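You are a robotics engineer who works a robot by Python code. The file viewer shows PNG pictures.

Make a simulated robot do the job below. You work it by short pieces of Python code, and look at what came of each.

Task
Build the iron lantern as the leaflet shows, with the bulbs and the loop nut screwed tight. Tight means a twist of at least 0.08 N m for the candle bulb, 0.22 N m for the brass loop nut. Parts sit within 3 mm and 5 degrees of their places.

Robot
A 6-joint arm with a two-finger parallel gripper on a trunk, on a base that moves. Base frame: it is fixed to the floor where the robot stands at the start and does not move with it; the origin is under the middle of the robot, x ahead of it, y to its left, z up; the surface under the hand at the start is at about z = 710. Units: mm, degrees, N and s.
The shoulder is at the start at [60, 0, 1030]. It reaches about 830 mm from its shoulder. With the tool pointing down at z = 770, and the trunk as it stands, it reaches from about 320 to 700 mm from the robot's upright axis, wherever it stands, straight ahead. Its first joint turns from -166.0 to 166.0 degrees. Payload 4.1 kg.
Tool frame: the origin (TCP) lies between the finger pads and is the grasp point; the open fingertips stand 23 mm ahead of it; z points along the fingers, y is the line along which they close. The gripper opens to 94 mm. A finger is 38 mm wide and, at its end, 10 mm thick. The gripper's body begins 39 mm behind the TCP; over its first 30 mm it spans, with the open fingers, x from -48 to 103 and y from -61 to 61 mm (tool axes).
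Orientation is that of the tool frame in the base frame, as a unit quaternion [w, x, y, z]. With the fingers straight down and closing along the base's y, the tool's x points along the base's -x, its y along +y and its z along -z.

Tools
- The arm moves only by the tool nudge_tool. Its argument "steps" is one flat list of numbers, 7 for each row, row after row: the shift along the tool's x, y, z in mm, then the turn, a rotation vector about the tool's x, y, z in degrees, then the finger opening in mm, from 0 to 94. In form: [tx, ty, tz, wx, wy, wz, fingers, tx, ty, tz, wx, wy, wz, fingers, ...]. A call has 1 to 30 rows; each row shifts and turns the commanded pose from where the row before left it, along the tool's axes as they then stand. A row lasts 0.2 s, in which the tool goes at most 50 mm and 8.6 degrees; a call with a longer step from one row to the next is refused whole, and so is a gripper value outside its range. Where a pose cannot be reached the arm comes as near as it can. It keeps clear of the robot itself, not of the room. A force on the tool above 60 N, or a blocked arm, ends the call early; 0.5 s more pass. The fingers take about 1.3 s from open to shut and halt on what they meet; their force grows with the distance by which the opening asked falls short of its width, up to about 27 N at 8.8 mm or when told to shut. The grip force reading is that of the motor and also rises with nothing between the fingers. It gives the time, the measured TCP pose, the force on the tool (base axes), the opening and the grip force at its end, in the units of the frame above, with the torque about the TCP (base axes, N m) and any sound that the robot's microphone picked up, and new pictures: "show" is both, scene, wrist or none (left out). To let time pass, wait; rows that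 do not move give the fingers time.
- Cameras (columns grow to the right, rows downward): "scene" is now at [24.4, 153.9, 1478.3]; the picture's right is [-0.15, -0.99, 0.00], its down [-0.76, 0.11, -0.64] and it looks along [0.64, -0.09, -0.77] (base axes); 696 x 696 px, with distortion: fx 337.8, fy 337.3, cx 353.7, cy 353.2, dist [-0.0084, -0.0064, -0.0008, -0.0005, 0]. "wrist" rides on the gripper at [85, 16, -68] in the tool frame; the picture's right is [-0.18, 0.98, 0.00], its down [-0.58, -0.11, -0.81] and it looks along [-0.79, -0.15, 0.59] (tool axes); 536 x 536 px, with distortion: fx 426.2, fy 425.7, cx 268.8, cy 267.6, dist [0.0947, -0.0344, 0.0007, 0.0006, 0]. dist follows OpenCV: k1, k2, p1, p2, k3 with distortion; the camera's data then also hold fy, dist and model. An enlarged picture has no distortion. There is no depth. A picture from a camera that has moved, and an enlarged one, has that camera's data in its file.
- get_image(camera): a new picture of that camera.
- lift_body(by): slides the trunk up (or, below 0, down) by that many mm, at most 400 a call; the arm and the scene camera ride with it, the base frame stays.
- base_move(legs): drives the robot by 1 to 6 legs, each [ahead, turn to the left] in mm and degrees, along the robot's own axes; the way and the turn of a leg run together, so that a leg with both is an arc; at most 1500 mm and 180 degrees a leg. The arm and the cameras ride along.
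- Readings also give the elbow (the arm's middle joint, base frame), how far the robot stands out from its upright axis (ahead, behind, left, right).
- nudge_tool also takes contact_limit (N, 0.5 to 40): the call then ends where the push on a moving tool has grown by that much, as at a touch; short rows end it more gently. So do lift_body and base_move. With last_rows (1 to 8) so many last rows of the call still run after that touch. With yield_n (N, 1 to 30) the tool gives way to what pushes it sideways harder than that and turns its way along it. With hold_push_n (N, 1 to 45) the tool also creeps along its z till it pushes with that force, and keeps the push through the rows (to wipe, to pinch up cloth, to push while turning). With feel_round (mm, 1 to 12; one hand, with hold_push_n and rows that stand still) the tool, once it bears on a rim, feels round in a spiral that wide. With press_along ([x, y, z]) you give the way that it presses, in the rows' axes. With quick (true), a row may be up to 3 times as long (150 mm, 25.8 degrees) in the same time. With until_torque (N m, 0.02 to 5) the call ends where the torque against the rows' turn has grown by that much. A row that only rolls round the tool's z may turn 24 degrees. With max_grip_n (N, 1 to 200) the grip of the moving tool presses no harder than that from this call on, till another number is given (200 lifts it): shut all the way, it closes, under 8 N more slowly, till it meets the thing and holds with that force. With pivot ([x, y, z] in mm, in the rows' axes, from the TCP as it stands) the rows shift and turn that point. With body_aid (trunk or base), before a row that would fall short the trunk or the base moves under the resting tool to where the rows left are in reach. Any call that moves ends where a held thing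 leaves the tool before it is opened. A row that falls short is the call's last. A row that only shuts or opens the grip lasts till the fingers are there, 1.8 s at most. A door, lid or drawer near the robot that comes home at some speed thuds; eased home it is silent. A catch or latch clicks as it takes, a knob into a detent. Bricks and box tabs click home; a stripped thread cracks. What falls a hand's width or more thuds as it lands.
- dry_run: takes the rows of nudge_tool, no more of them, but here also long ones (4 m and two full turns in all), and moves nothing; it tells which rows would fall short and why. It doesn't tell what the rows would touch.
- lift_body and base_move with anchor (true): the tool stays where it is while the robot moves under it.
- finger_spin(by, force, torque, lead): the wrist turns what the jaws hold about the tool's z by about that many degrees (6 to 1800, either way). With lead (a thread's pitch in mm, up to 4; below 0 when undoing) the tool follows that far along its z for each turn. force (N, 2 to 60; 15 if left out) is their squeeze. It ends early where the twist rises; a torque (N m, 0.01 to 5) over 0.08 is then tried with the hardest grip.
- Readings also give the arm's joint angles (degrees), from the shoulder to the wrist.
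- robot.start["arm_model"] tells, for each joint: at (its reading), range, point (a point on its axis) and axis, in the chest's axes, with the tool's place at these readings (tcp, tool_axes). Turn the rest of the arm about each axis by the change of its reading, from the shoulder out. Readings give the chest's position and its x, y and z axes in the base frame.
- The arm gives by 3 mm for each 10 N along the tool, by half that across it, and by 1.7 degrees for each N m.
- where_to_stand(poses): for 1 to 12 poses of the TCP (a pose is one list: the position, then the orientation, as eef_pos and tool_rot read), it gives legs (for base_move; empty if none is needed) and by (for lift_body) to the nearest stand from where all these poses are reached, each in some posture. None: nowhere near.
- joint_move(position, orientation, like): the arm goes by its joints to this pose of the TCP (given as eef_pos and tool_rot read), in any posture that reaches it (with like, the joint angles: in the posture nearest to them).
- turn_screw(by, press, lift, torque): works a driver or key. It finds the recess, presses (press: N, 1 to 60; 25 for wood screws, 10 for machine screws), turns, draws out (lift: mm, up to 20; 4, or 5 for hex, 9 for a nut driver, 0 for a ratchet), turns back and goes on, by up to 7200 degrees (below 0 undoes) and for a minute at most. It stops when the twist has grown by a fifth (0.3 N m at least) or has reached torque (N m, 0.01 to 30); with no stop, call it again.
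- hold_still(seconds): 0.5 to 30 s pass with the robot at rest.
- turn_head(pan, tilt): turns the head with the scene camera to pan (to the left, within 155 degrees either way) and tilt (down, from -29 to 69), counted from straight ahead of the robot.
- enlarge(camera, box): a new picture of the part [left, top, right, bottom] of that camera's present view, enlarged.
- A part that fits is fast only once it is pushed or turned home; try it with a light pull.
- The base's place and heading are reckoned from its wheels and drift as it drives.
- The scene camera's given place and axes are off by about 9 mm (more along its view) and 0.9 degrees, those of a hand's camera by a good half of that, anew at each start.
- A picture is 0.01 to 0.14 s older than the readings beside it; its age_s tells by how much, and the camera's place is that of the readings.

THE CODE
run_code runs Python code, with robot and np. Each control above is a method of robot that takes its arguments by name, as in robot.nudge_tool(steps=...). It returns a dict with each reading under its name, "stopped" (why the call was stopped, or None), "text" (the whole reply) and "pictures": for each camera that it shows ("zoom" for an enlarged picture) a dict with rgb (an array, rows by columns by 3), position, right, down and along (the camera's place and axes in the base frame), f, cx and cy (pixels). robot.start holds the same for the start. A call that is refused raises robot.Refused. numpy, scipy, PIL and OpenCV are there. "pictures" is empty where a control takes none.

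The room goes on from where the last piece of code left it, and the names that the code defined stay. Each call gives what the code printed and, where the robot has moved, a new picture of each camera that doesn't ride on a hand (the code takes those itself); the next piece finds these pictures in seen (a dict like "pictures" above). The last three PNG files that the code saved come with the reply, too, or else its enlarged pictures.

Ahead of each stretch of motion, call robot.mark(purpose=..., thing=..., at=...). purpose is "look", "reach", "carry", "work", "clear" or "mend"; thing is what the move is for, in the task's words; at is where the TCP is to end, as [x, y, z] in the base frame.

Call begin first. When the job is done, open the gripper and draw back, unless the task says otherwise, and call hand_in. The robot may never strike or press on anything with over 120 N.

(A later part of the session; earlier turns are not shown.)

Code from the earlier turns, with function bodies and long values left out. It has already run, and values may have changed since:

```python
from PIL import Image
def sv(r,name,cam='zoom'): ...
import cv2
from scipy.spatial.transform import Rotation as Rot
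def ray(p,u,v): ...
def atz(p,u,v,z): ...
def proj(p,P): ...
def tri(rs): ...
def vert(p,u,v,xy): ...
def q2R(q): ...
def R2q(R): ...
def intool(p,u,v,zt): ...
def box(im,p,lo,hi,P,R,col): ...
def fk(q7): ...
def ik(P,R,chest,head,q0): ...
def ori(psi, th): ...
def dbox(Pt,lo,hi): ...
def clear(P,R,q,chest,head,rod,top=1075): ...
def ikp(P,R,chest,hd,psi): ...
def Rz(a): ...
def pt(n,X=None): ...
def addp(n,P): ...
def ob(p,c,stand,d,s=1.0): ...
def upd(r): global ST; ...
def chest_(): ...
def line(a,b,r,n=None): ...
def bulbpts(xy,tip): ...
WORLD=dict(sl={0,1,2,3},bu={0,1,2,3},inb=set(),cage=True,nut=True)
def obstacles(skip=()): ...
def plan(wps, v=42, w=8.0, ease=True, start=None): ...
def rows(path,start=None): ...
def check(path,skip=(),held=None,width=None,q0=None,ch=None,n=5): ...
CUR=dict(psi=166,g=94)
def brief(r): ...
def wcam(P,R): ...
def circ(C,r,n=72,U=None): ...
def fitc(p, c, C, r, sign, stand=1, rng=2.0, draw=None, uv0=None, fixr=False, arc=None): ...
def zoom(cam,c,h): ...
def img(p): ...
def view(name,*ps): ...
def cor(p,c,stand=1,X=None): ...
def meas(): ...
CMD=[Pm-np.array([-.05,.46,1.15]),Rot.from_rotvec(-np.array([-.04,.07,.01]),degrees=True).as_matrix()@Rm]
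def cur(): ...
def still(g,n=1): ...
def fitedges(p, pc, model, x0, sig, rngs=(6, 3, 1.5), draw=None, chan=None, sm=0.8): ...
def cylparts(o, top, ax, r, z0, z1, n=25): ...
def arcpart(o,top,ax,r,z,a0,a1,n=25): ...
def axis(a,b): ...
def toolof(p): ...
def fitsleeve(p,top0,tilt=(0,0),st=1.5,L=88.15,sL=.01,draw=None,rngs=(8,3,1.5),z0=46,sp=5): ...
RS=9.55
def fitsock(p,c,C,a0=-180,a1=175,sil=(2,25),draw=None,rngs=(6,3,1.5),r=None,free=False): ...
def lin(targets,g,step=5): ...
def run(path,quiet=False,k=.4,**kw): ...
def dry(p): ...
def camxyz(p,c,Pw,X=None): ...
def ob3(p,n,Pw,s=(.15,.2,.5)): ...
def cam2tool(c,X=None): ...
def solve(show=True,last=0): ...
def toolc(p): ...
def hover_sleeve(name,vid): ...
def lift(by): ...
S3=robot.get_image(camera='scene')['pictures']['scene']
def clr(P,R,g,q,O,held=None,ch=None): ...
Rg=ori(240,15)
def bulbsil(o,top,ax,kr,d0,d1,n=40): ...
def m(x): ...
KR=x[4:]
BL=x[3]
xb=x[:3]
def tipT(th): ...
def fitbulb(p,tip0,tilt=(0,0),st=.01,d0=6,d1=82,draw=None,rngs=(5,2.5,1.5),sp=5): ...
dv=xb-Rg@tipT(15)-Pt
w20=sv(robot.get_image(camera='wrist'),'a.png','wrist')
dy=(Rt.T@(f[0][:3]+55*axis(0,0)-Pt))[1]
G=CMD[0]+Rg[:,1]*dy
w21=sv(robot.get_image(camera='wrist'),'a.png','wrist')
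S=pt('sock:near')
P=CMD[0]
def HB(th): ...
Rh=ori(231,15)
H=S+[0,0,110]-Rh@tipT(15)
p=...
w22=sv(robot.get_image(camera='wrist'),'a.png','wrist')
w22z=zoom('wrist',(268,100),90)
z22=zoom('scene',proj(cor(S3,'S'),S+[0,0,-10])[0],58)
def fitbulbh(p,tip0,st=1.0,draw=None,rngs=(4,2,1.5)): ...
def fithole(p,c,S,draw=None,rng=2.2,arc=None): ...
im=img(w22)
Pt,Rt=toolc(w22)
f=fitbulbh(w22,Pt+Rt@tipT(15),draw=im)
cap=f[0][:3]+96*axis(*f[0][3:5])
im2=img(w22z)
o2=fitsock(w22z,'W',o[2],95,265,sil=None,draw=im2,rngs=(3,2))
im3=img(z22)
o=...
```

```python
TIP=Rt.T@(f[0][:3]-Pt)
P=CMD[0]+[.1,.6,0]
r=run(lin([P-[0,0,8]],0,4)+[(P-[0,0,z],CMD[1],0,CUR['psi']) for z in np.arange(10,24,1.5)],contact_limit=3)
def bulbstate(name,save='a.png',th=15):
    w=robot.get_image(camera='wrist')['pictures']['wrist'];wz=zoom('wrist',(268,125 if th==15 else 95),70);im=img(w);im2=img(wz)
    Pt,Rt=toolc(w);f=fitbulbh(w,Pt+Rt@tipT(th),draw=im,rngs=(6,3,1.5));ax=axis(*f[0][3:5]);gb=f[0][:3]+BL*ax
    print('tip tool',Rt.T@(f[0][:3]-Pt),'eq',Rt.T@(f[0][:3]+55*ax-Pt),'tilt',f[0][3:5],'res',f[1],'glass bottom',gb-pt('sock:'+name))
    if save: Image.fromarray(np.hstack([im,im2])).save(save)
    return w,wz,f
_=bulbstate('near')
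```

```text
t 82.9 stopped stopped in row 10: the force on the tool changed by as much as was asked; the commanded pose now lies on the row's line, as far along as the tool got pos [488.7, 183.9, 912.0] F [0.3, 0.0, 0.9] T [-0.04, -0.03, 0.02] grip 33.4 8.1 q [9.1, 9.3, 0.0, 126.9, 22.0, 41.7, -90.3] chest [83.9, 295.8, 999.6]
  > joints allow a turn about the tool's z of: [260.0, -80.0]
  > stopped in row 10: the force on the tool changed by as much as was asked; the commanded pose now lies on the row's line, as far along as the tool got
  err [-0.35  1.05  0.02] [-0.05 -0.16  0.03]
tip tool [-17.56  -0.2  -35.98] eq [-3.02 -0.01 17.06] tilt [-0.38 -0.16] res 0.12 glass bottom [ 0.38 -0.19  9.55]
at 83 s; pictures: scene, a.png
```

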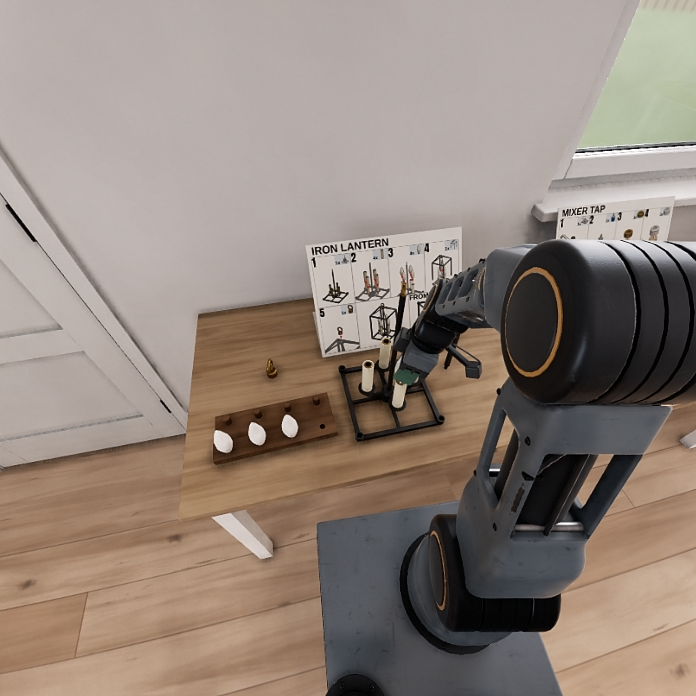

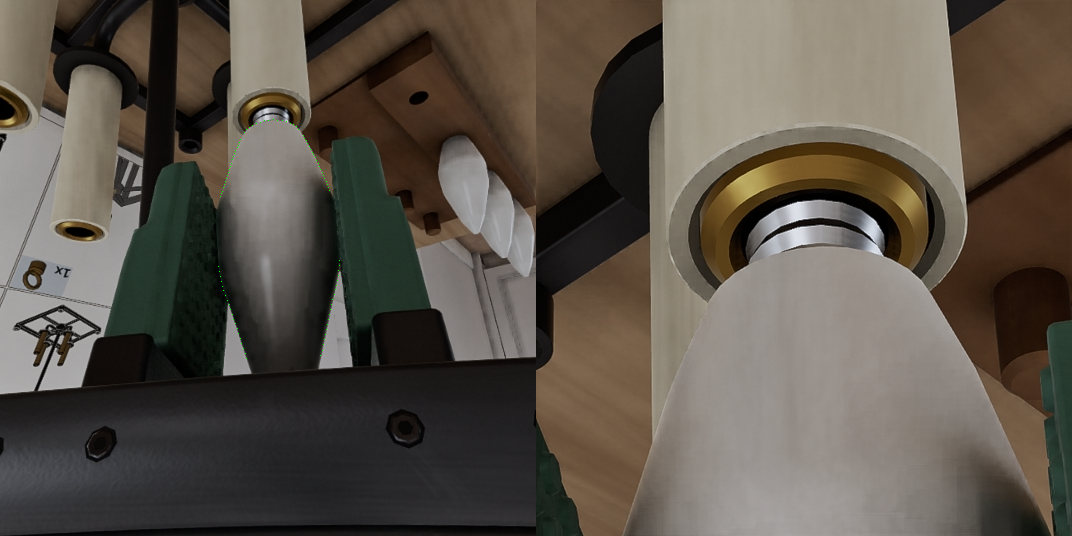

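```python
def arc(by,g,piv,dz=0,step=8.4,pre=None,dxy=(0,0)):
    P,R=cur();P=P+(0 if pre is None else np.array(pre));C=P+R@piv
    n=int(np.ceil(abs(by)/step+.6));wt=np.ones(n);wt[0]=wt[-1]=.7;t=np.cumsum(wt)/wt.sum()
    return [(C+Rz(by*k)@(P-C)+np.r_[dxy,dz]*k,Rz(by*k)@R,g,CUR['psi']+by*k) for k in t]
EQ=np.array([-3.1,0,17.]);PITCH=2.54
robot.mark(purpose='work',thing='first candle bulb',at=list(CMD[0]-[0,0,8]))
p=[(CMD[0]-[0,0,.8],CMD[1],0,CUR['psi'])]+arc(-120,0,EQ,dz=-PITCH/3,pre=[0,0,-.8]);p+=[p[-1]]*3
check(p,skip=('sock:near',),width=42)
r=run(p,until_torque=.12,k=.25)
_=bulbstate('near')
```

```text
rows 19 ikerr 0.0 qmin [ -7.   4. 127. -22.  27. -90.] qmax [  9.   9. 134.  22.  41.  79.] maxstep [ 1.  1.  1.  6.  3. 14.]
[(('fing', 'rod'), (13, 18)), (('body', 'rod'), (14, 0)), (('wrist', 'rod'), (18, 0)), (('bump', 'rod'), (18, 13)), (('fore', 'rod'), (42, 15))]
t 86.8 stopped None pos [490.6, 196.5, 911.3] F [-1.7, 1.0, 2.2] T [0.0, 0.04, -0.01] grip 33.4 7.9 q [-6.6, 8.0, 0.0, 128.9, -21.9, 38.0, 78.6] chest [83.6, 296.0, 999.6]
  > mean force: [-2.33, 1.28, 2.56]
  > joints allow a turn about the tool's z of: [90.0, -250.0]
  err [-0.32  0.54  0.96] [-0.07  0.07  0.05]
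tip tool [-18.7   -0.08 -36.19] eq [-3.02 -0.01 16.54] tilt [-0.5   1.41] res 0.2 glass bottom [-0.03  1.97  8.37]
at 87 s; pictures: scene, a.png
```

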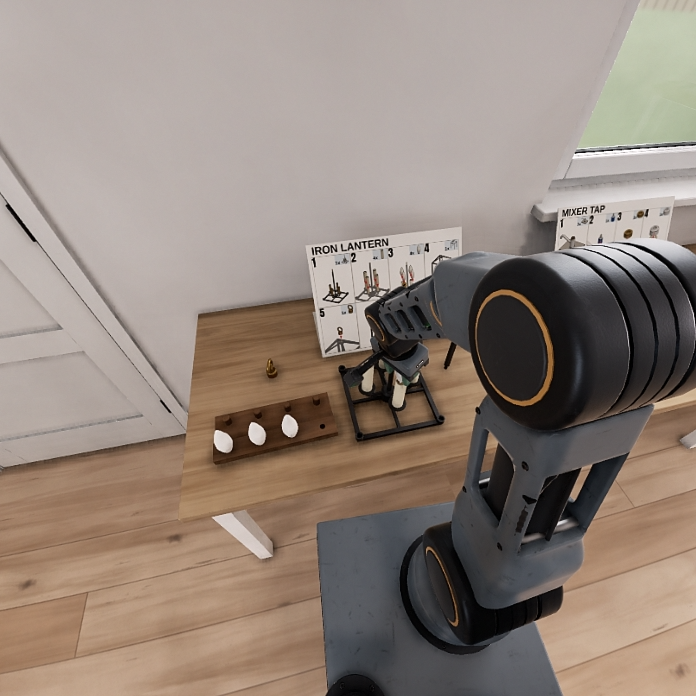

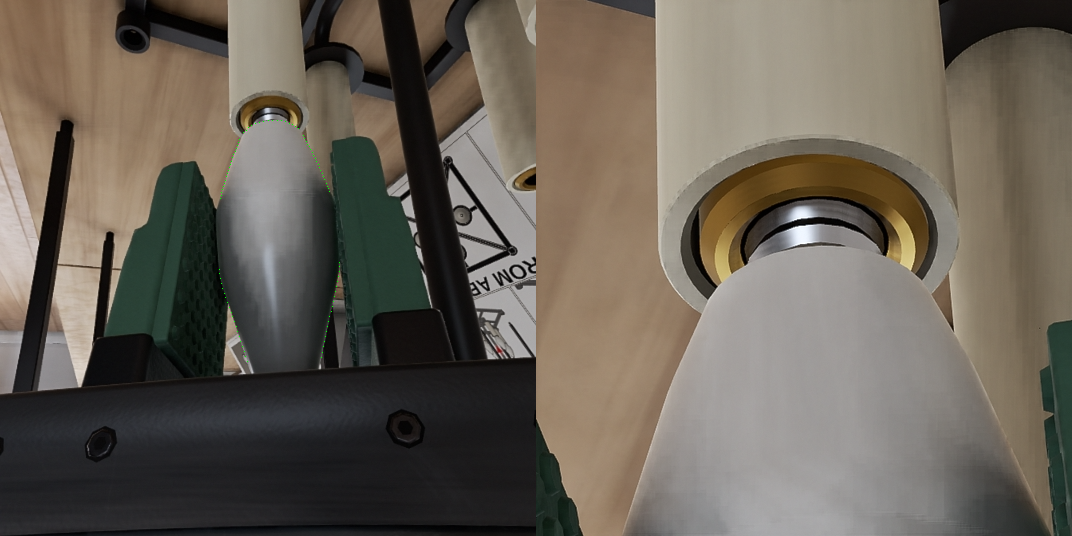

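```python
P=CMD[0]+[-.4,.2,1.8]
r=run([(P,CMD[1],0,CUR['psi'])]*4,k=.2)
print(r.keys())
```

```text
t 88.0 stopped None pos [490.6, 196.5, 911.3] F [-0.4, 0.5, -3.0] T [0.04, 0.01, 0.0] grip 33.4 8.0 q [-6.6, 7.9, 0.0, 129.0, -21.8, 38.0, 78.4] chest [84.0, 295.8, 999.6]
  > mean force: [-0.18, 0.4, -2.92]
  > joints allow a turn about the tool's z of: [90.0, -250.0]
  err [ 0.16  0.21 -1.08] [-0.06  0.05  0.04]
dict_keys(['stopped', 'text', 't', 'eef_pos', 'tool_rot', 'wrist_force', 'mean force', 'ft_torque', 'grip_width', 'gripper_force', 'joint angles', 'elbow', "joints allow a turn about the tool's z of", 'trunk travel left (down, up)', 'robot x, y, heading', 'stands out', 'chest position', 'chest axes', 'head pan, tilt', 'pictures'])
at 88 s; pictures: scene
```

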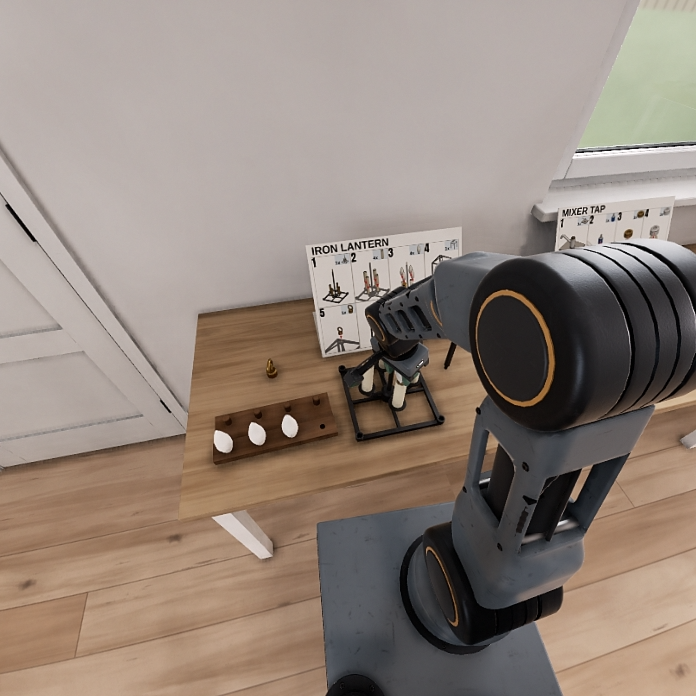

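```python
def stroke(a0,a1,piv,tq=.12,pre=(0,0,0),gmax=10):
    # open, swing back to a0, shut, turn clockwise to a1
    r=run(still(43),quiet=True,k=0)
    p=arc(a0-CUR['psi'],43,piv,dz=pre[2],dxy=pre[:2]);e=p[-1];p+=[e]+[(e[0],e[1],0,e[3])]*4
    r=run(p,quiet=True,k=0,max_grip_n=gmax);F0=np.array(r['mean force'])
    assert not r['stopped'] and 31<r['grip_width']<36,r['text']
    p=arc(a1-a0,0,piv,dz=PITCH*(a1-a0)/360);p+=[p[-1]]*2
    r=run(p,quiet=True,k=0,until_torque=tq);F1=np.array(r.get('mean force',r['wrist_force']))
    print('t',r['t'],'F0',F0,'F1',F1,'T',r['ft_torque'],'g',r['grip_width'],r['gripper_force'],'pos',r['eef_pos'],'d',meas()[0]-CMD[0],'psi',round(CUR['psi']))
    return r,F0,F1
r,F0,F1=stroke(231,111,EQ,pre=(0,0,-1.0))
if not r['stopped']: r,F0,F1=stroke(231,111,EQ)
_=bulbstate('near')
def where(names=('left','far','right','near'),cors=('NL','NR','FL','FR'),save='b.png'):
    sc=robot.get_image(camera='scene')['pictures']['scene'];z=zoom('scene',proj(cor(sc,'S'),pt('rod')*[1,1,0]+[0,0,775])[0],64);im=img(z);pc=cor(z,'S')
    for n in cors:
        for u in proj(pc,circ(pt('cor:'+n),10,24)): cv2.circle(im,tuple(map(int,u.round())),0,(0,255,0),1)
    for n in names:
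        for u in proj(pc,circ(pt('sock:'+n),RS,24)): cv2.circle(im,tuple(map(int,u.round())),0,(255,0,0),1)
    Image.fromarray(im).save(save);return z
z=where()
```

```text
t 98.0 F0 [0.   0.45 0.36] F1 [-0.22 -2.69  0.41] T [-0.11, 0.11, 0.01] g 33.4 8.1 pos [490.9, 196.6, 911.1] d [0.43 0.27 0.78] psi 111
t 108.0 F0 [-1.83  0.59  0.12] F1 [-3.61 -0.69 -0.17] T [-0.03, 0.16, -0.03] g 33.7 7.9 pos [491.7, 195.7, 910.3] d [ 1.23 -0.63  0.83] psi 111
tip tool [-17.55  -0.17 -36.39] eq [-2.03 -0.01 16.38] tilt [-0.49  1.15] res 0.22 glass bottom [-0.4   1.01  6.44]
at 108 s; pictures: scene, a.png, b.png
```

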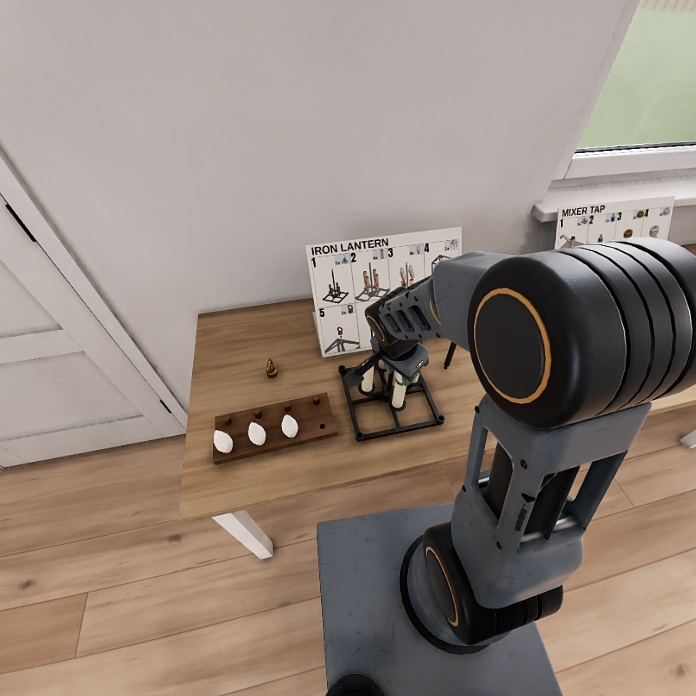

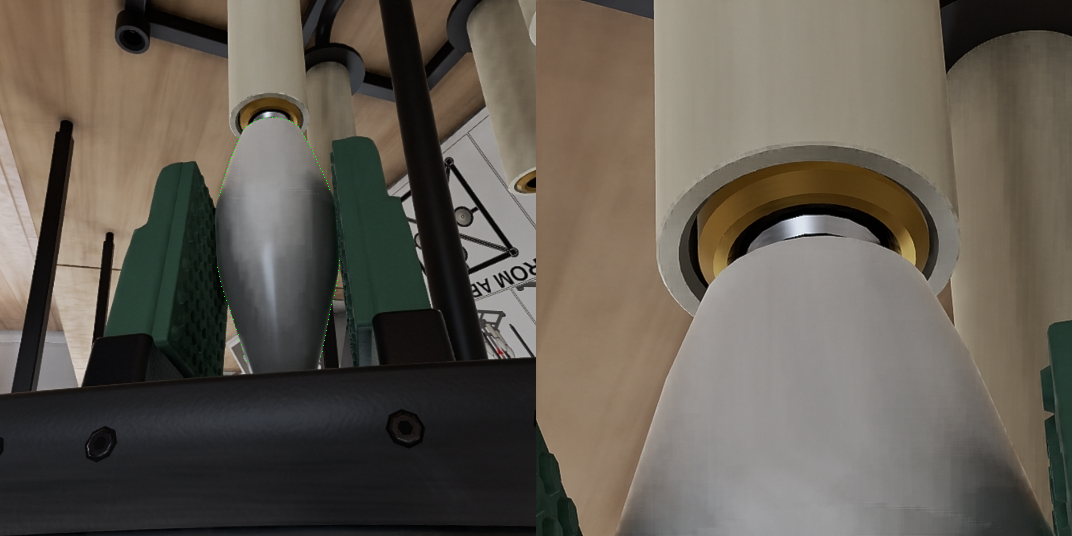

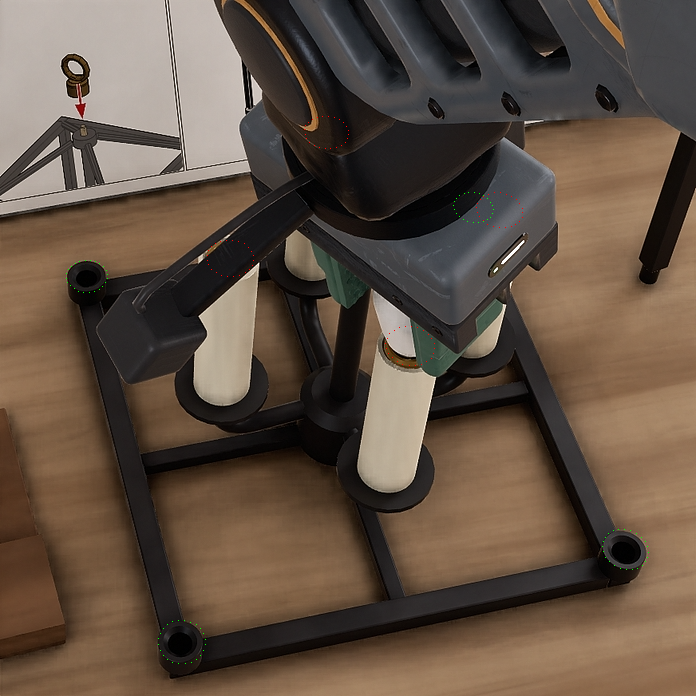

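```python
NS=3
for i in range(8):
    pre=np.r_[.11*(F0+F1)[:2],.25*F1[2]]
    r,F0,F1=stroke(231,111,EQ,pre=pre);NS+=1
    if r['stopped'] or np.linalg.norm(F1)>7 or abs(r['ft_torque'][2])>.08: break
print(NS);_=bulbstate('near');z=where()
```

```text
t 117.7 F0 [-0.95  0.23  0.16] F1 [-3.28 -0.6   0.47] T [0.02, -0.06, 0.01] g 33.8 8.6 pos [491.8, 195.1, 909.6] d [ 1.93 -1.22  1.02] psi 111
t 127.7 F0 [-0.86  0.22 -0.05] F1 [-1.75  0.88  0.43] T [0.03, 0.01, 0.02] g 33.6 7.9 pos [490.8, 194.7, 908.7] d [ 1.39 -1.58  0.85] psi 111
t 137.8 F0 [-0.87  1.39  0.27] F1 [-3.24 -1.57  0.74] T [-0.01, 0.03, 0.0] g 33.5 7.9 pos [490.4, 195.3, 907.0] d [ 1.28 -1.1  -0.11] psi 111
t 148.2 F0 [-1.56  0.43  0.05] F1 [-3.47 -0.59  3.08] T [-0.08, 0.05, 0.0] g 33.5 7.9 pos [492.0, 196.1, 906.6] d [ 3.33 -0.28  0.15] psi 111
t 158.6 F0 [-1.41  0.64  0.01] F1 [-2.86 -1.84  0.74] T [-0.08, 0.08, -0.01] g 33.6 8.0 pos [491.3, 196.1, 907.0] d [ 3.19 -0.27  0.62] psi 111
t 169.3 F0 [-1.39  0.92  0.34] F1 [-1.63 -3.33  0.57] T [-0.03, 0.0, 0.04] g 33.4 8.1 pos [492.4, 195.0, 905.9] d [ 4.76 -1.23  0.19] psi 111
t 176.3 stopped stopped in row 2: the torque grew by the amount asked; the commanded pose is now the measured one pos [489.4, 185.1, 905.6] F [1.0, 0.5, 0.9] T [0.06, 0.02, -0.09] grip 33.7 8.4 q [8.9, 10.0, 0.0, 127.5, 22.8, 40.1, -88.6] chest [83.8, 296.0, 999.6]
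  > joints allow a turn about the tool's z of: [260.0, -80.0]
  > stopped in row 2: the torque grew by the amount asked; the commanded pose is now the measured one
  err [ 4.33  1.62 -0.24] [ 0.24  0.07 -0.02]
t 176.3 F0 [-1.24  1.24  0.13] F1 [1.  0.5 0.9] T [0.06, 0.02, -0.09] g 33.7 8.4 pos [489.4, 185.1, 905.6] d [0. 0. 0.] psi 229
10
tip tool [-16.37   0.22 -35.08] eq [-1.68  0.07 17.93] tilt [-0.32 -0.22] res 0.1 glass bottom [-0.31 -1.56  1.26]
at 176 s; pictures: scene, a.png, b.png
```

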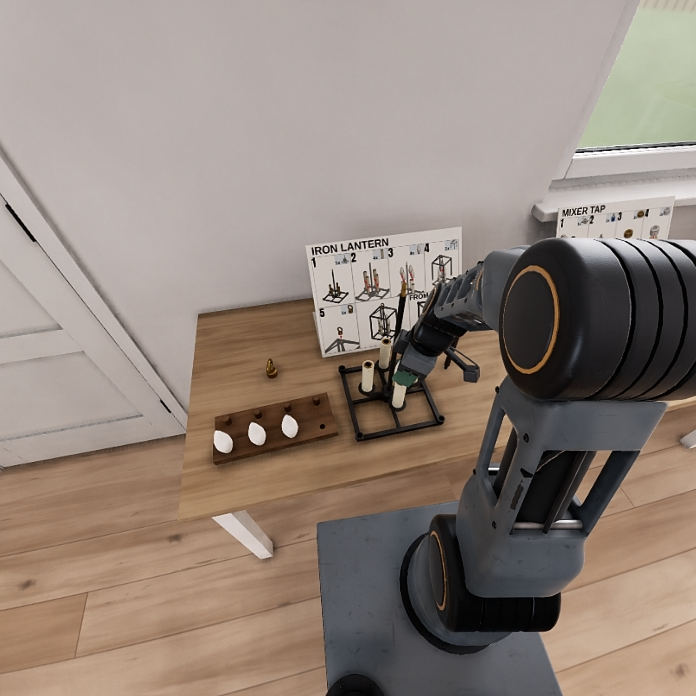

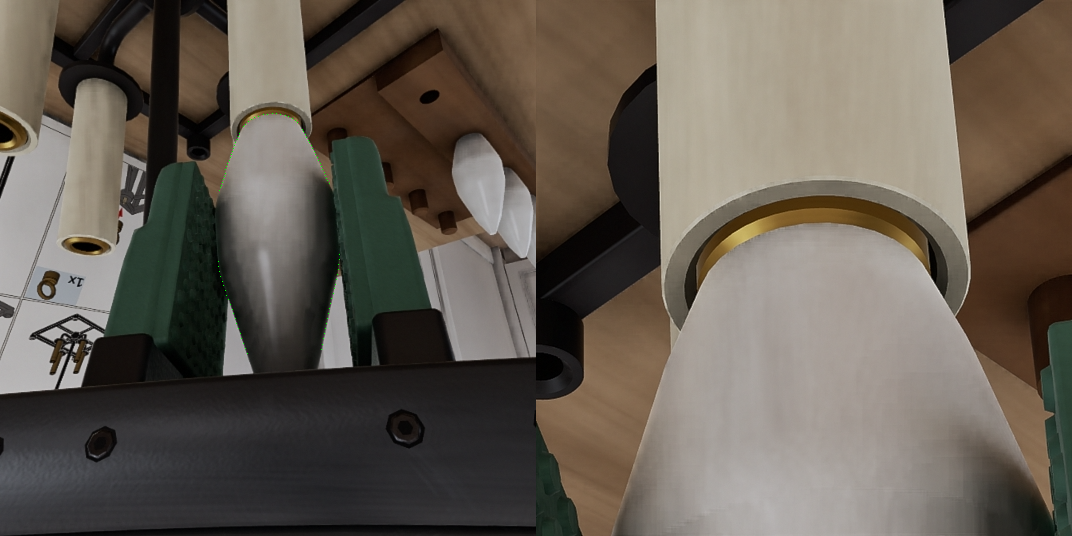

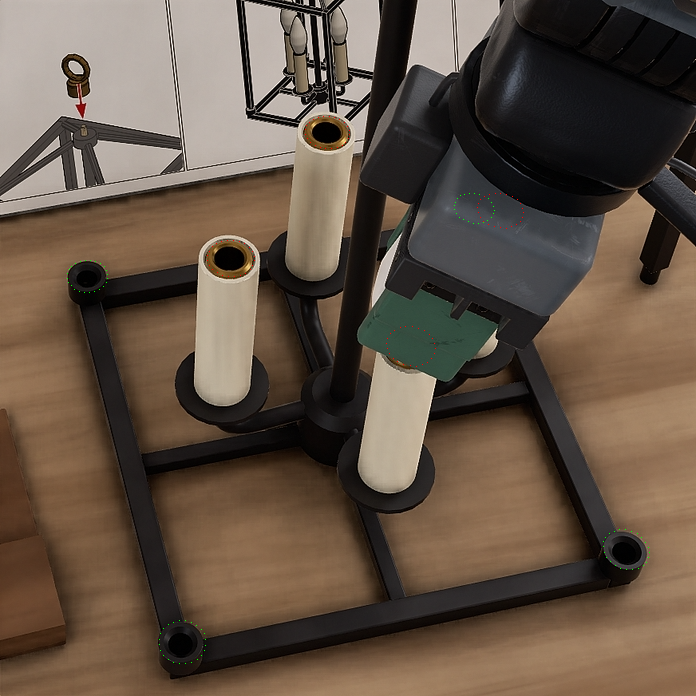

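```python
def snug(by,piv,n=2,**kw):
    P,R=cur();C=P+R@piv
    p=[(C+Rz(by*k)@(P-C),Rz(by*k)@R,0,CUR['psi']+by*k) for k in np.arange(1,n+1)/n];p+=[p[-1]]*2
    r=run(p,quiet=True,k=0,**kw)
    print('snug',by,'T',r['ft_torque'],'F',r.get('mean force'),'g',r['grip_width'],r['gripper_force'],'rot err',Rot.from_matrix(meas()[1]@CMD[1].T).as_rotvec(degrees=True));return r
EQ=np.array([-2.2,0,17.])
r=snug(-3,EQ)
if abs(r['ft_torque'][2])<.14: r=snug(-3,EQ)
```

```text
snug -3 T [0.0, 0.0, 0.02] F [-0.42, -0.69, 0.19] g 33.8 7.7 rot err [0.07 0.07 0.33]
snug -3 T [-0.02, -0.03, 0.2] F [0.58, -0.25, 0.11] g 33.8 7.5 rot err [-0.03  0.06  0.35]
at 179 s; pictures: scene
```

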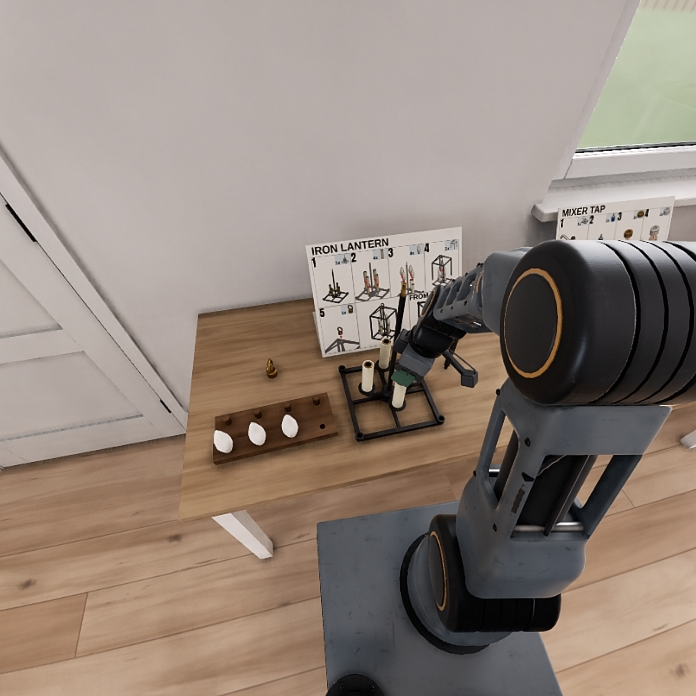

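```python
r=upd(robot.hold_still(seconds=.5));print(r['ft_torque'],r['wrist_force'])
def eqT(th): return np.array([-3.0,0,16.6 if th<20 else 15.])
def tipT(th): return eqT(th)-55*np.array([np.sin(np.radians(th)),0,np.cos(np.radians(th))])
def bulbpts(xy,tip): return np.array([[xy[0],xy[1],tip-d,r] for d,r in [(3,3.5),(12,7.5),(24,11.5),(36,15.3),(46,17),(56,17.3),(72,13)]])
ch,hd=chest_()
for nm,a,ds,inb in [('far',-9,(8,30,55,75,80,85,90),{'near'}),('left',81,(-70,-60,0,60,70,80),{'near','far'}),('right',261,(-85,-80,-75,-70,-40,0,5,10),{'near','far','left'})]:
  WORLD['inb']=inb;O=obstacles(('sock:'+nm,'inb:'+nm))
  for th in (15,25,30,35):
    out=[]
    for d in ds:
        psi=a+d;R=ori(psi,th);P=pt('sock:'+nm)+[0,0,85]-R@tipT(th);q,e=ikp(P,R,ch+[0,0,100],hd,psi)
        m=clr(P,R,43,q,O,ch=(ch+[0,0,100],hd));k=min(m,key=m.get);out.append(f'{d}:{k[0]}-{k[1]} {m[k]:.0f} ({q[4]:.0f},{q[5]:.0f},{q[6]:.0f})')
    print(nm,th,' | '.join(out))
WORLD['inb']={'near'}
```

```text
[0.01, 0.07, 0.17] [-0.2, 0.2, 0.0]
far 15 8:bump-rod 25 (-3,62,171) | 30:bump-rod 18 (-9,59,154) | 55:fing-rod 13 (-15,54,136) | 75:body-rod 4 (-20,48,121) | 80:body-rod 3 (-21,46,117) | 85:body-rod 3 (-22,45,113) | 90:body-rod 4 (-22,43,109)
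far 25 8:fore-rod 31 (-5,75,172) | 30:fing-rod 25 (-13,71,157) | 55:fing-rod 12 (-22,63,141) | 75:body-rod 11 (-29,54,130) | 80:body-rod 8 (-31,52,127) | 85:body-rod 5 (-33,50,124) | 90:body-rod 4 (-35,47,122)
far 30 8:fore-rod 30 (-5,82,172) | 30:fing-rod 25 (-14,78,158) | 55:fing-rod 12 (-25,68,143) | 75:fing-rod 14 (-33,58,133) | 80:body-rod 12 (-35,56,131) | 85:body-rod 8 (-38,53,129) | 90:body-rod 5 (-40,50,127)
far 35 8:fore-rod 26 (-6,89,172) | 30:fing-rod 25 (-16,84,158) | 55:fing-rod 13 (-27,73,145) | 75:fing-rod 14 (-37,62,137) | 80:fing-rod 15 (-39,59,135) | 85:body-rod 12 (-42,56,133) | 90:body-rod 9 (-45,53,132)
left 15 -70:body-rod 7 (-5,54,168) | -60:fing-rod 12 (-8,53,161) | 0:bump-rod 25 (-24,39,119) | 60:fing-rod 12 (-29,19,64) | 70:body-rod 6 (-25,16,49) | 80:body-rod 3 (-16,14,30)
left 25 -70:fing-rod 13 (-7,66,170) | -60:fing-rod 12 (-10,65,164) | 0:fing-inb:near 28 (-35,45,132) | 60:fing-rod 12 (-75,16,112) | 70:fing-rod 13 (-86,12,112) | 80:body-rod 8 (-104,7,119)
left 30 -70:fing-rod 13 (-7,72,170) | -60:fing-rod 12 (-11,71,165) | 0:fing-inb:near 28 (-40,49,137) | 60:fing-rod 12 (-95,20,133) | 70:fing-rod 13 (-113,16,140) | 80:body-inb:near 8 (-138,12,153)
left 35 -70:fing-rod 13 (-8,78,170) | -60:fing-rod 12 (-12,76,165) | 0:fing-inb:near 28 (-43,53,141) | 60:fing-rod 12 (-108,25,147) | 70:fing-rod 13 (-127,22,155) | 80:body-inb:near 6 (-149,20,165)
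right 15 -85:body-rod 3 (20,16,-38) | -80:body-rod 3 (23,17,-47) | -75:body-rod 4 (26,18,-55) | -70:body-rod 7 (28,20,-62) | -40:bump-rod 17 (29,30,-95) | 0:cam-cage 8 (21,43,-126) | 5:cam-cage 7 (20,44,-129) | 10:cam-cage 7 (18,46,-133)
right 25 -85:body-inb:near 4 (88,9,-108) | -80:body-rod 8 (82,12,-107) | -75:body-rod 12 (77,14,-108) | -70:fing-rod 13 (72,17,-108) | -40:fing-rod 19 (50,32,-118) | 0:wrist-cage 10 (30,50,-136) | 5:wrist-cage 9 (28,52,-138) | 10:wrist-cage 8 (26,54,-141)
right 30 -85:body-inb:near 4 (122,13,-142) | -80:body-inb:near 8 (110,15,-137) | -75:body-inb:near 13 (101,17,-133) | -70:fing-rod 13 (92,19,-130) | -40:fing-rod 19 (59,34,-128) | 0:wrist-cage -1 (34,54,-139) | 5:wrist-cage -3 (31,57,-142) | 10:wrist-cage -3 (29,59,-144)
right 35 -85:body-inb:near 2 (136,20,-158) | -80:body-inb:near 7 (126,21,-153) | -75:body-inb:near 12 (115,22,-149) | -70:fing-rod 13 (106,24,-145) | -40:fing-rod 20 (66,38,-136) | 0:wrist-cage -8 (37,59,-143) | 5:wrist-cage -8 (34,61,-144) | 10:wrist-cage -8 (32,63,-146)
at 179 s; pictures: scene
```

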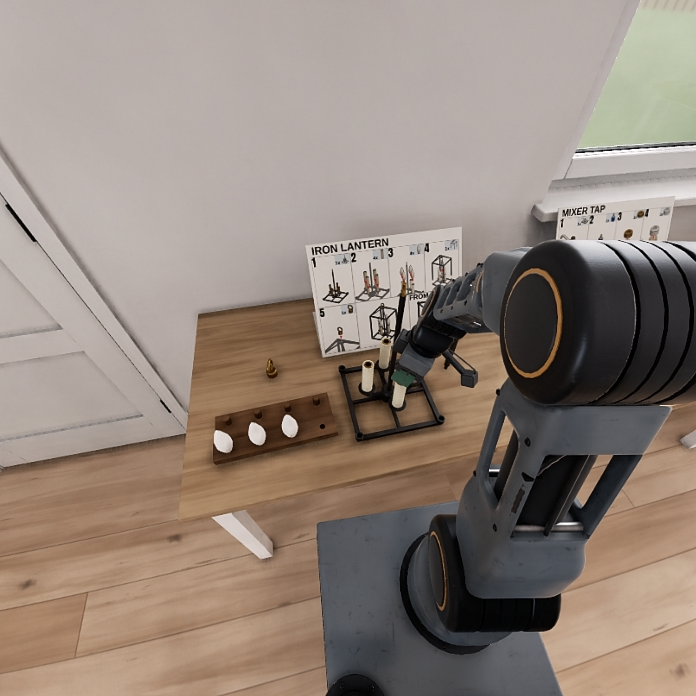

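```python
robot.mark(purpose='clear',thing='first candle bulb',at=list(CMD[0]+[0,0,100]))
r=run(still(44),quiet=True,k=.6);print(r['grip_width'],r['ft_torque'])
r=lift(100)
Rg=ori(85,30);G=pt('bu:3')-Rg@tipT(30)
p=plan([([490,300,975],172,4,48),([535,500,910],112,18,52),(G+[0,8,75],87,29,52),(G+[0,0,8],85,30,50)])
q=check(p,n=5);dry(p)
robot.mark(purpose='reach',thing='second candle bulb',at=list(G))
r=run(p)
def lookbulb(i,th):
    w=robot.get_image(camera='wrist')['pictures']['wrist'];im=img(w)
    f=fitbulb(w,pt(f'bu:{i}'),d0=12,draw=im,rngs=(9,4,2,1.5));Pt,Rt=toolc(w);dv=f[0][:3]-Rt@tipT(th)-Pt
    print(f,pt(f'bu:{i}'),'shift',dv);Image.fromarray(im).save('a.png');return dv
dv=lookbulb(3,30)
```

```text
44.4 [-0.02, 0.02, -0.02]
t 181.9 stopped None pos [488.7, 184.2, 1005.0] F [-0.3, 0.1, 0.1] T [0.01, -0.02, 0.01] grip 44.4 0.1 q [8.5, 9.3, 0.0, 128.5, 22.7, 38.3, -82.7] chest [83.0, 295.4, 1098.8]
[-0.62 -0.91 -0.66]
rows 21 ikerr 0.0 qmin [-58.   9.  60. -25.  31. -75.] qmax [  6.  75. 130.  20.  72. 150.] maxstep [ 5.  9. 12.  6.  9. 16.]
[(('fing', 'bu:3'), (8, 20)), (('body', 'bu:3'), (12, 20)), (('fing', 'rod'), (14, 0)), (('body', 'rod'), (14, 1)), (('bump', 'rod'), (22, 0))]
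t 186.5 stopped None pos [549.5, 589.3, 777.0] F [0.1, 0.4, -0.3] T [-0.01, -0.01, 0.01] grip 50.6 0.0 q [-57.2, 75.3, 0.0, 59.9, -20.7, 69.7, 150.0] chest [83.1, 295.6, 1098.8]
  > joints allow a turn about the tool's z of: [20.0, -320.0]
  err [-1.08  0.13 -0.09] [-0.19  0.16 -0.08]
(array([550.13, 580.05, 812.25,   0.  ,  -0.  ]), 0.19, 96) [549.7  579.11 812.6 ] shift [ 0.37  1.78 -7.2 ]
at 187 s; pictures: scene, a.png
```

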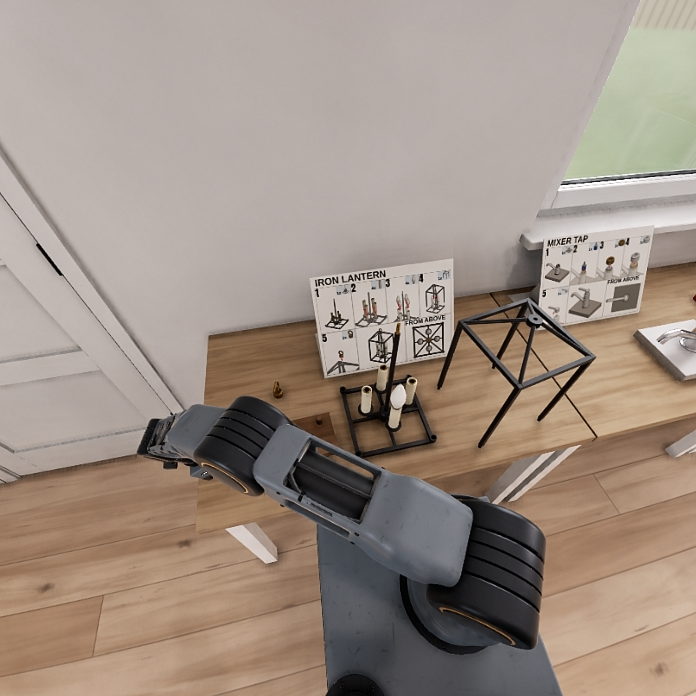

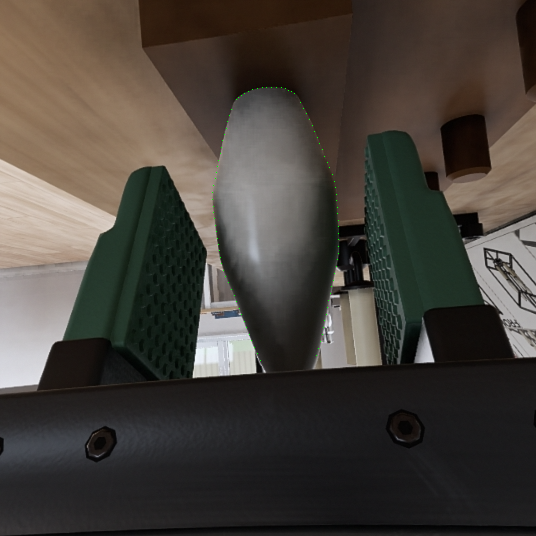

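```python
def grab(dv):
    G=CMD[0]+dv;R=CMD[1];a=CUR['psi']
    r=run([(CMD[0]+dv*[1,1,.6],R,46,a),(G,R,42,a),(G,R,42,a)]+[(G,R,0,a)]*5,max_grip_n=10)
    assert 32<r['grip_width']<35.5 and not r['stopped'];return r
r=grab(dv)
WORLD['bu']={1,2};S=pt('sock:far');P=CMD[0]
Rh=ori(72,30);H=S+[0,0,106]-Rh@tipT(30)
p=plan([(P+[0,0,20],85,30,0),(P+[4,0,45],85,30,0),([605,550,860],83,30,0),([625,370,920],77,30,0),(H+[6,45,8],73,30,0),(H,72,30,0)],v=38);check(p,held=HB(30),width=34,n=5);dry(p)
robot.mark(purpose='carry',thing='second candle bulb',at=list(H-[0,0,14]))
r=run(p)
def hoverbulb(name,th):
    S=pt('sock:'+name);w=robot.get_image(camera='wrist')['pictures']['wrist'];wz=zoom('wrist',(268,80),80)
    im=img(w);Pt,Rt=toolc(w);f=fitbulbh(w,Pt+Rt@tipT(th),draw=im,st=.5,rngs=(6,3,1.5));ax=axis(*f[0][3:5]);eq=Rt.T@(f[0][:3]+55*ax-Pt);print(f,'eq',eq)
    cap=f[0][:3]+96*ax;im2=img(wz);o=fithole(wz,'W',S,draw=im2,rng=2.5);print(o[1:],'off seen',cap-o[2],'model',cap-S)
    sc=robot.get_image(camera='scene')['pictures']['scene'];z=zoom('scene',proj(cor(sc,'S'),S+[0,0,-10])[0],58);Image.fromarray(img(z)).save('b.png')
    Image.fromarray(np.hstack([im,im2])).save('a.png');return cap-o[2],eq,z
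off,EQ,z=hoverbulb('far',30)
```

```text
t 189.7 stopped None pos [550.2, 589.4, 769.0] F [0.4, -0.8, 0.0] T [-0.01, 0.03, 0.02] grip 33.5 8.5 q [-57.4, 76.7, 0.0, 58.2, -20.7, 70.0, 150.0] chest [83.1, 295.5, 1098.8]
  > mean force: [-0.2, 0.04, 0.35]
  > joints allow a turn about the tool's z of: [20.0, -320.0]
  err [-0.32 -1.6  -0.86] [-0.19  0.06  0.13]
rows 15 ikerr 0.0 qmin [-57.  44.  59. -35.  57. 129.] qmax [-12.  74.  93. -20.  76. 150.] maxstep [4. 4. 5. 2. 2. 3.]
[(('held', 'sock:far'), (1, 14)), (('body', 'rod'), (11, 14)), (('fing', 'rod'), (18, 13)), (('bump', 'rod'), (28, 14)), (('held', 'rod'), (34, 14))]
t 193.6 stopped None pos [611.0, 179.2, 921.4] F [-0.4, 0.1, -0.5] T [0.0, 0.0, 0.05] grip 33.5 7.5 q [-11.7, 43.9, 0.0, 93.6, -35.1, 56.7, 129.4] chest [83.1, 295.4, 1098.8]
  > joints allow a turn about the tool's z of: [40.0, -300.0]
  err [-0.68 -0.26  0.25] [ 0.02 -0.23 -0.12]
(array([609.42, 173.6 , 963.46,  -1.51,  -4.19]), 0.27, 84) eq [-3.19  0.05 16.19]
(np.float64(7.31), array([607.14, 168.96, 858.66]), 0.01) off seen [-0.25 -2.37  9.09] model [-1.67 -3.27  9.09]
at 194 s; pictures: scene, b.png, a.png
```

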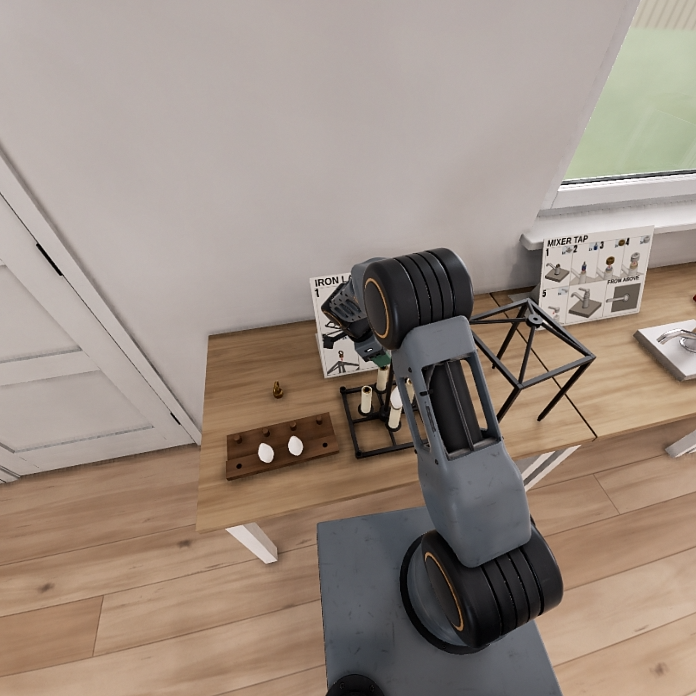

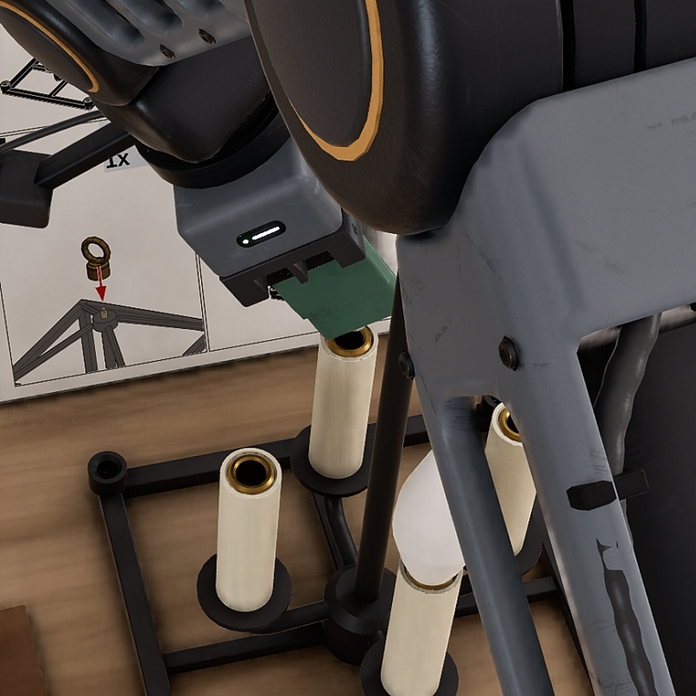

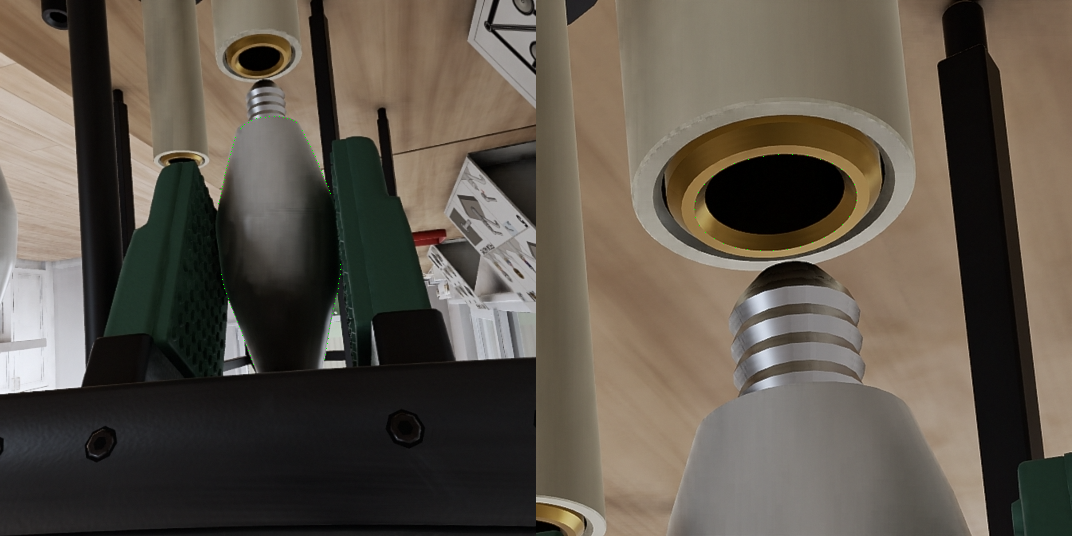

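```python
w=robot.get_image(camera='wrist')['pictures']['wrist'];wz=zoom('wrist',(268,80),80);wb=zoom('wrist',(275,225),150);Pt,Rt=toolc(w)
def darkhole(p,c,S,draw=None):
    pc=cor(p,c);u=proj(pc,S)[0];sc=np.linalg.norm(proj(pc,S+6*np.array(pc['right']))[0]-u)
    g=img(p).max(2);n,lab,stt,cen=cv2.connectedComponentsWithStats(cv2.morphologyEx((g<22).astype('uint8'),cv2.MORPH_OPEN,np.ones((5,5))))
    k=min(range(1,n),key=lambda i:np.linalg.norm(cen[i]-u)+abs(stt[i,2]-2*sc))
    return atz(pc,*cen[k],S[2]-.5)+[0,0,.5],stt[k,2]/sc*3
print(darkhole(wz,'W',S),S)
ims=[]
for s_ in (.001,2):
    im=img(wb);pc=cor(wb,'W');o=pc['position']
    def m(x):
        ax=axis(x[3]*s_,x[4]*s_);return bulbsil(o,x[:3],ax,KR,18,42,20)+bulbsil(o,x[:3],ax,KR,66,82,20)+[arcpart(o,x[:3],ax,KR[-1],BL,-60,60,16)]
    x,e,n=fitedges(wb,pc,m,np.r_[Pt+Rt@tipT(30),0,0],[5,5,5,1,1],draw=im,rngs=(6,3,2));ax=axis(x[3]*s_,x[4]*s_)
    print(x[:3],x[3:]*s_,e,'eq',Rt.T@(x[:3]+55*ax-Pt),'cap',x[:3]+96*ax);ims.append(im)
Image.fromarray(np.hstack(ims)).save('a.png')
```

```text
(array([607.57, 169.81, 858.66]), np.float64(6.108241049458858)) [608.56 169.86 858.66]
[608.07 169.92 964.24] [ 0. -0.] 0.4 eq [-3.19  0.05 15.48] cap [608.07 169.92 868.24]
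[609.16 173.03 963.7 ] [-1.15 -3.42] 0.31 eq [-3.12  0.09 15.94] cap [607.24 167.31 867.89]
at 194 s; pictures: a.png
```

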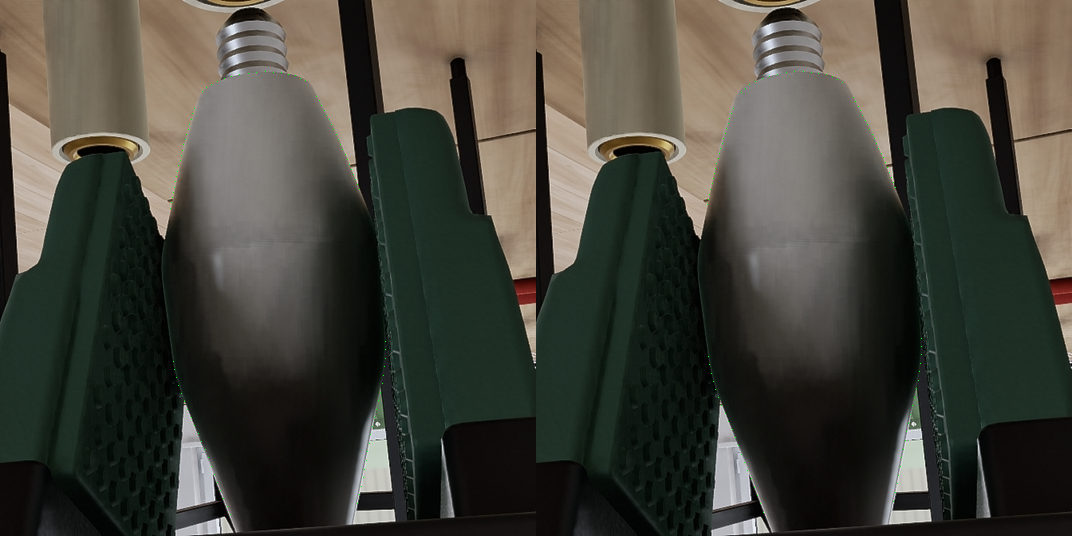

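```python
pc=cor(z,'S');sh=darkhole(z,'S',pt('sock:left'))[0]-pt('sock:left');print(sh)
x0,y0,k=310,215,7
im=cv2.resize(img(z)[y0:y0+150,x0:x0+120],None,fx=k,fy=k,interpolation=cv2.INTER_CUBIC);im0=im.copy()
corr=S+sh-np.array([607.57,169.81,858.66])
for top,tl,col in [([608.07,169.92,964.24],(0,0),(0,255,0)),([609.16,173.03,963.7],(-1.15,-3.42),(255,0,0))]:
    top=np.array(top)+corr;ax=axis(*tl)
    for L in bulbsil(pc['position'],top,ax,KR,0,83)+[arcpart(pc['position'],top,ax,5.6,94.5,-90,90)]:
        for u in proj(pc,L): cv2.circle(im,(int((u[0]-x0+.5)*k),int((u[1]-y0+.5)*k)),1,col,-1)
Image.fromarray(np.hstack([im0,im])).save('a.png')
```

```text
[-0.    0.48  0.  ]
at 194 s; pictures: a.png
```

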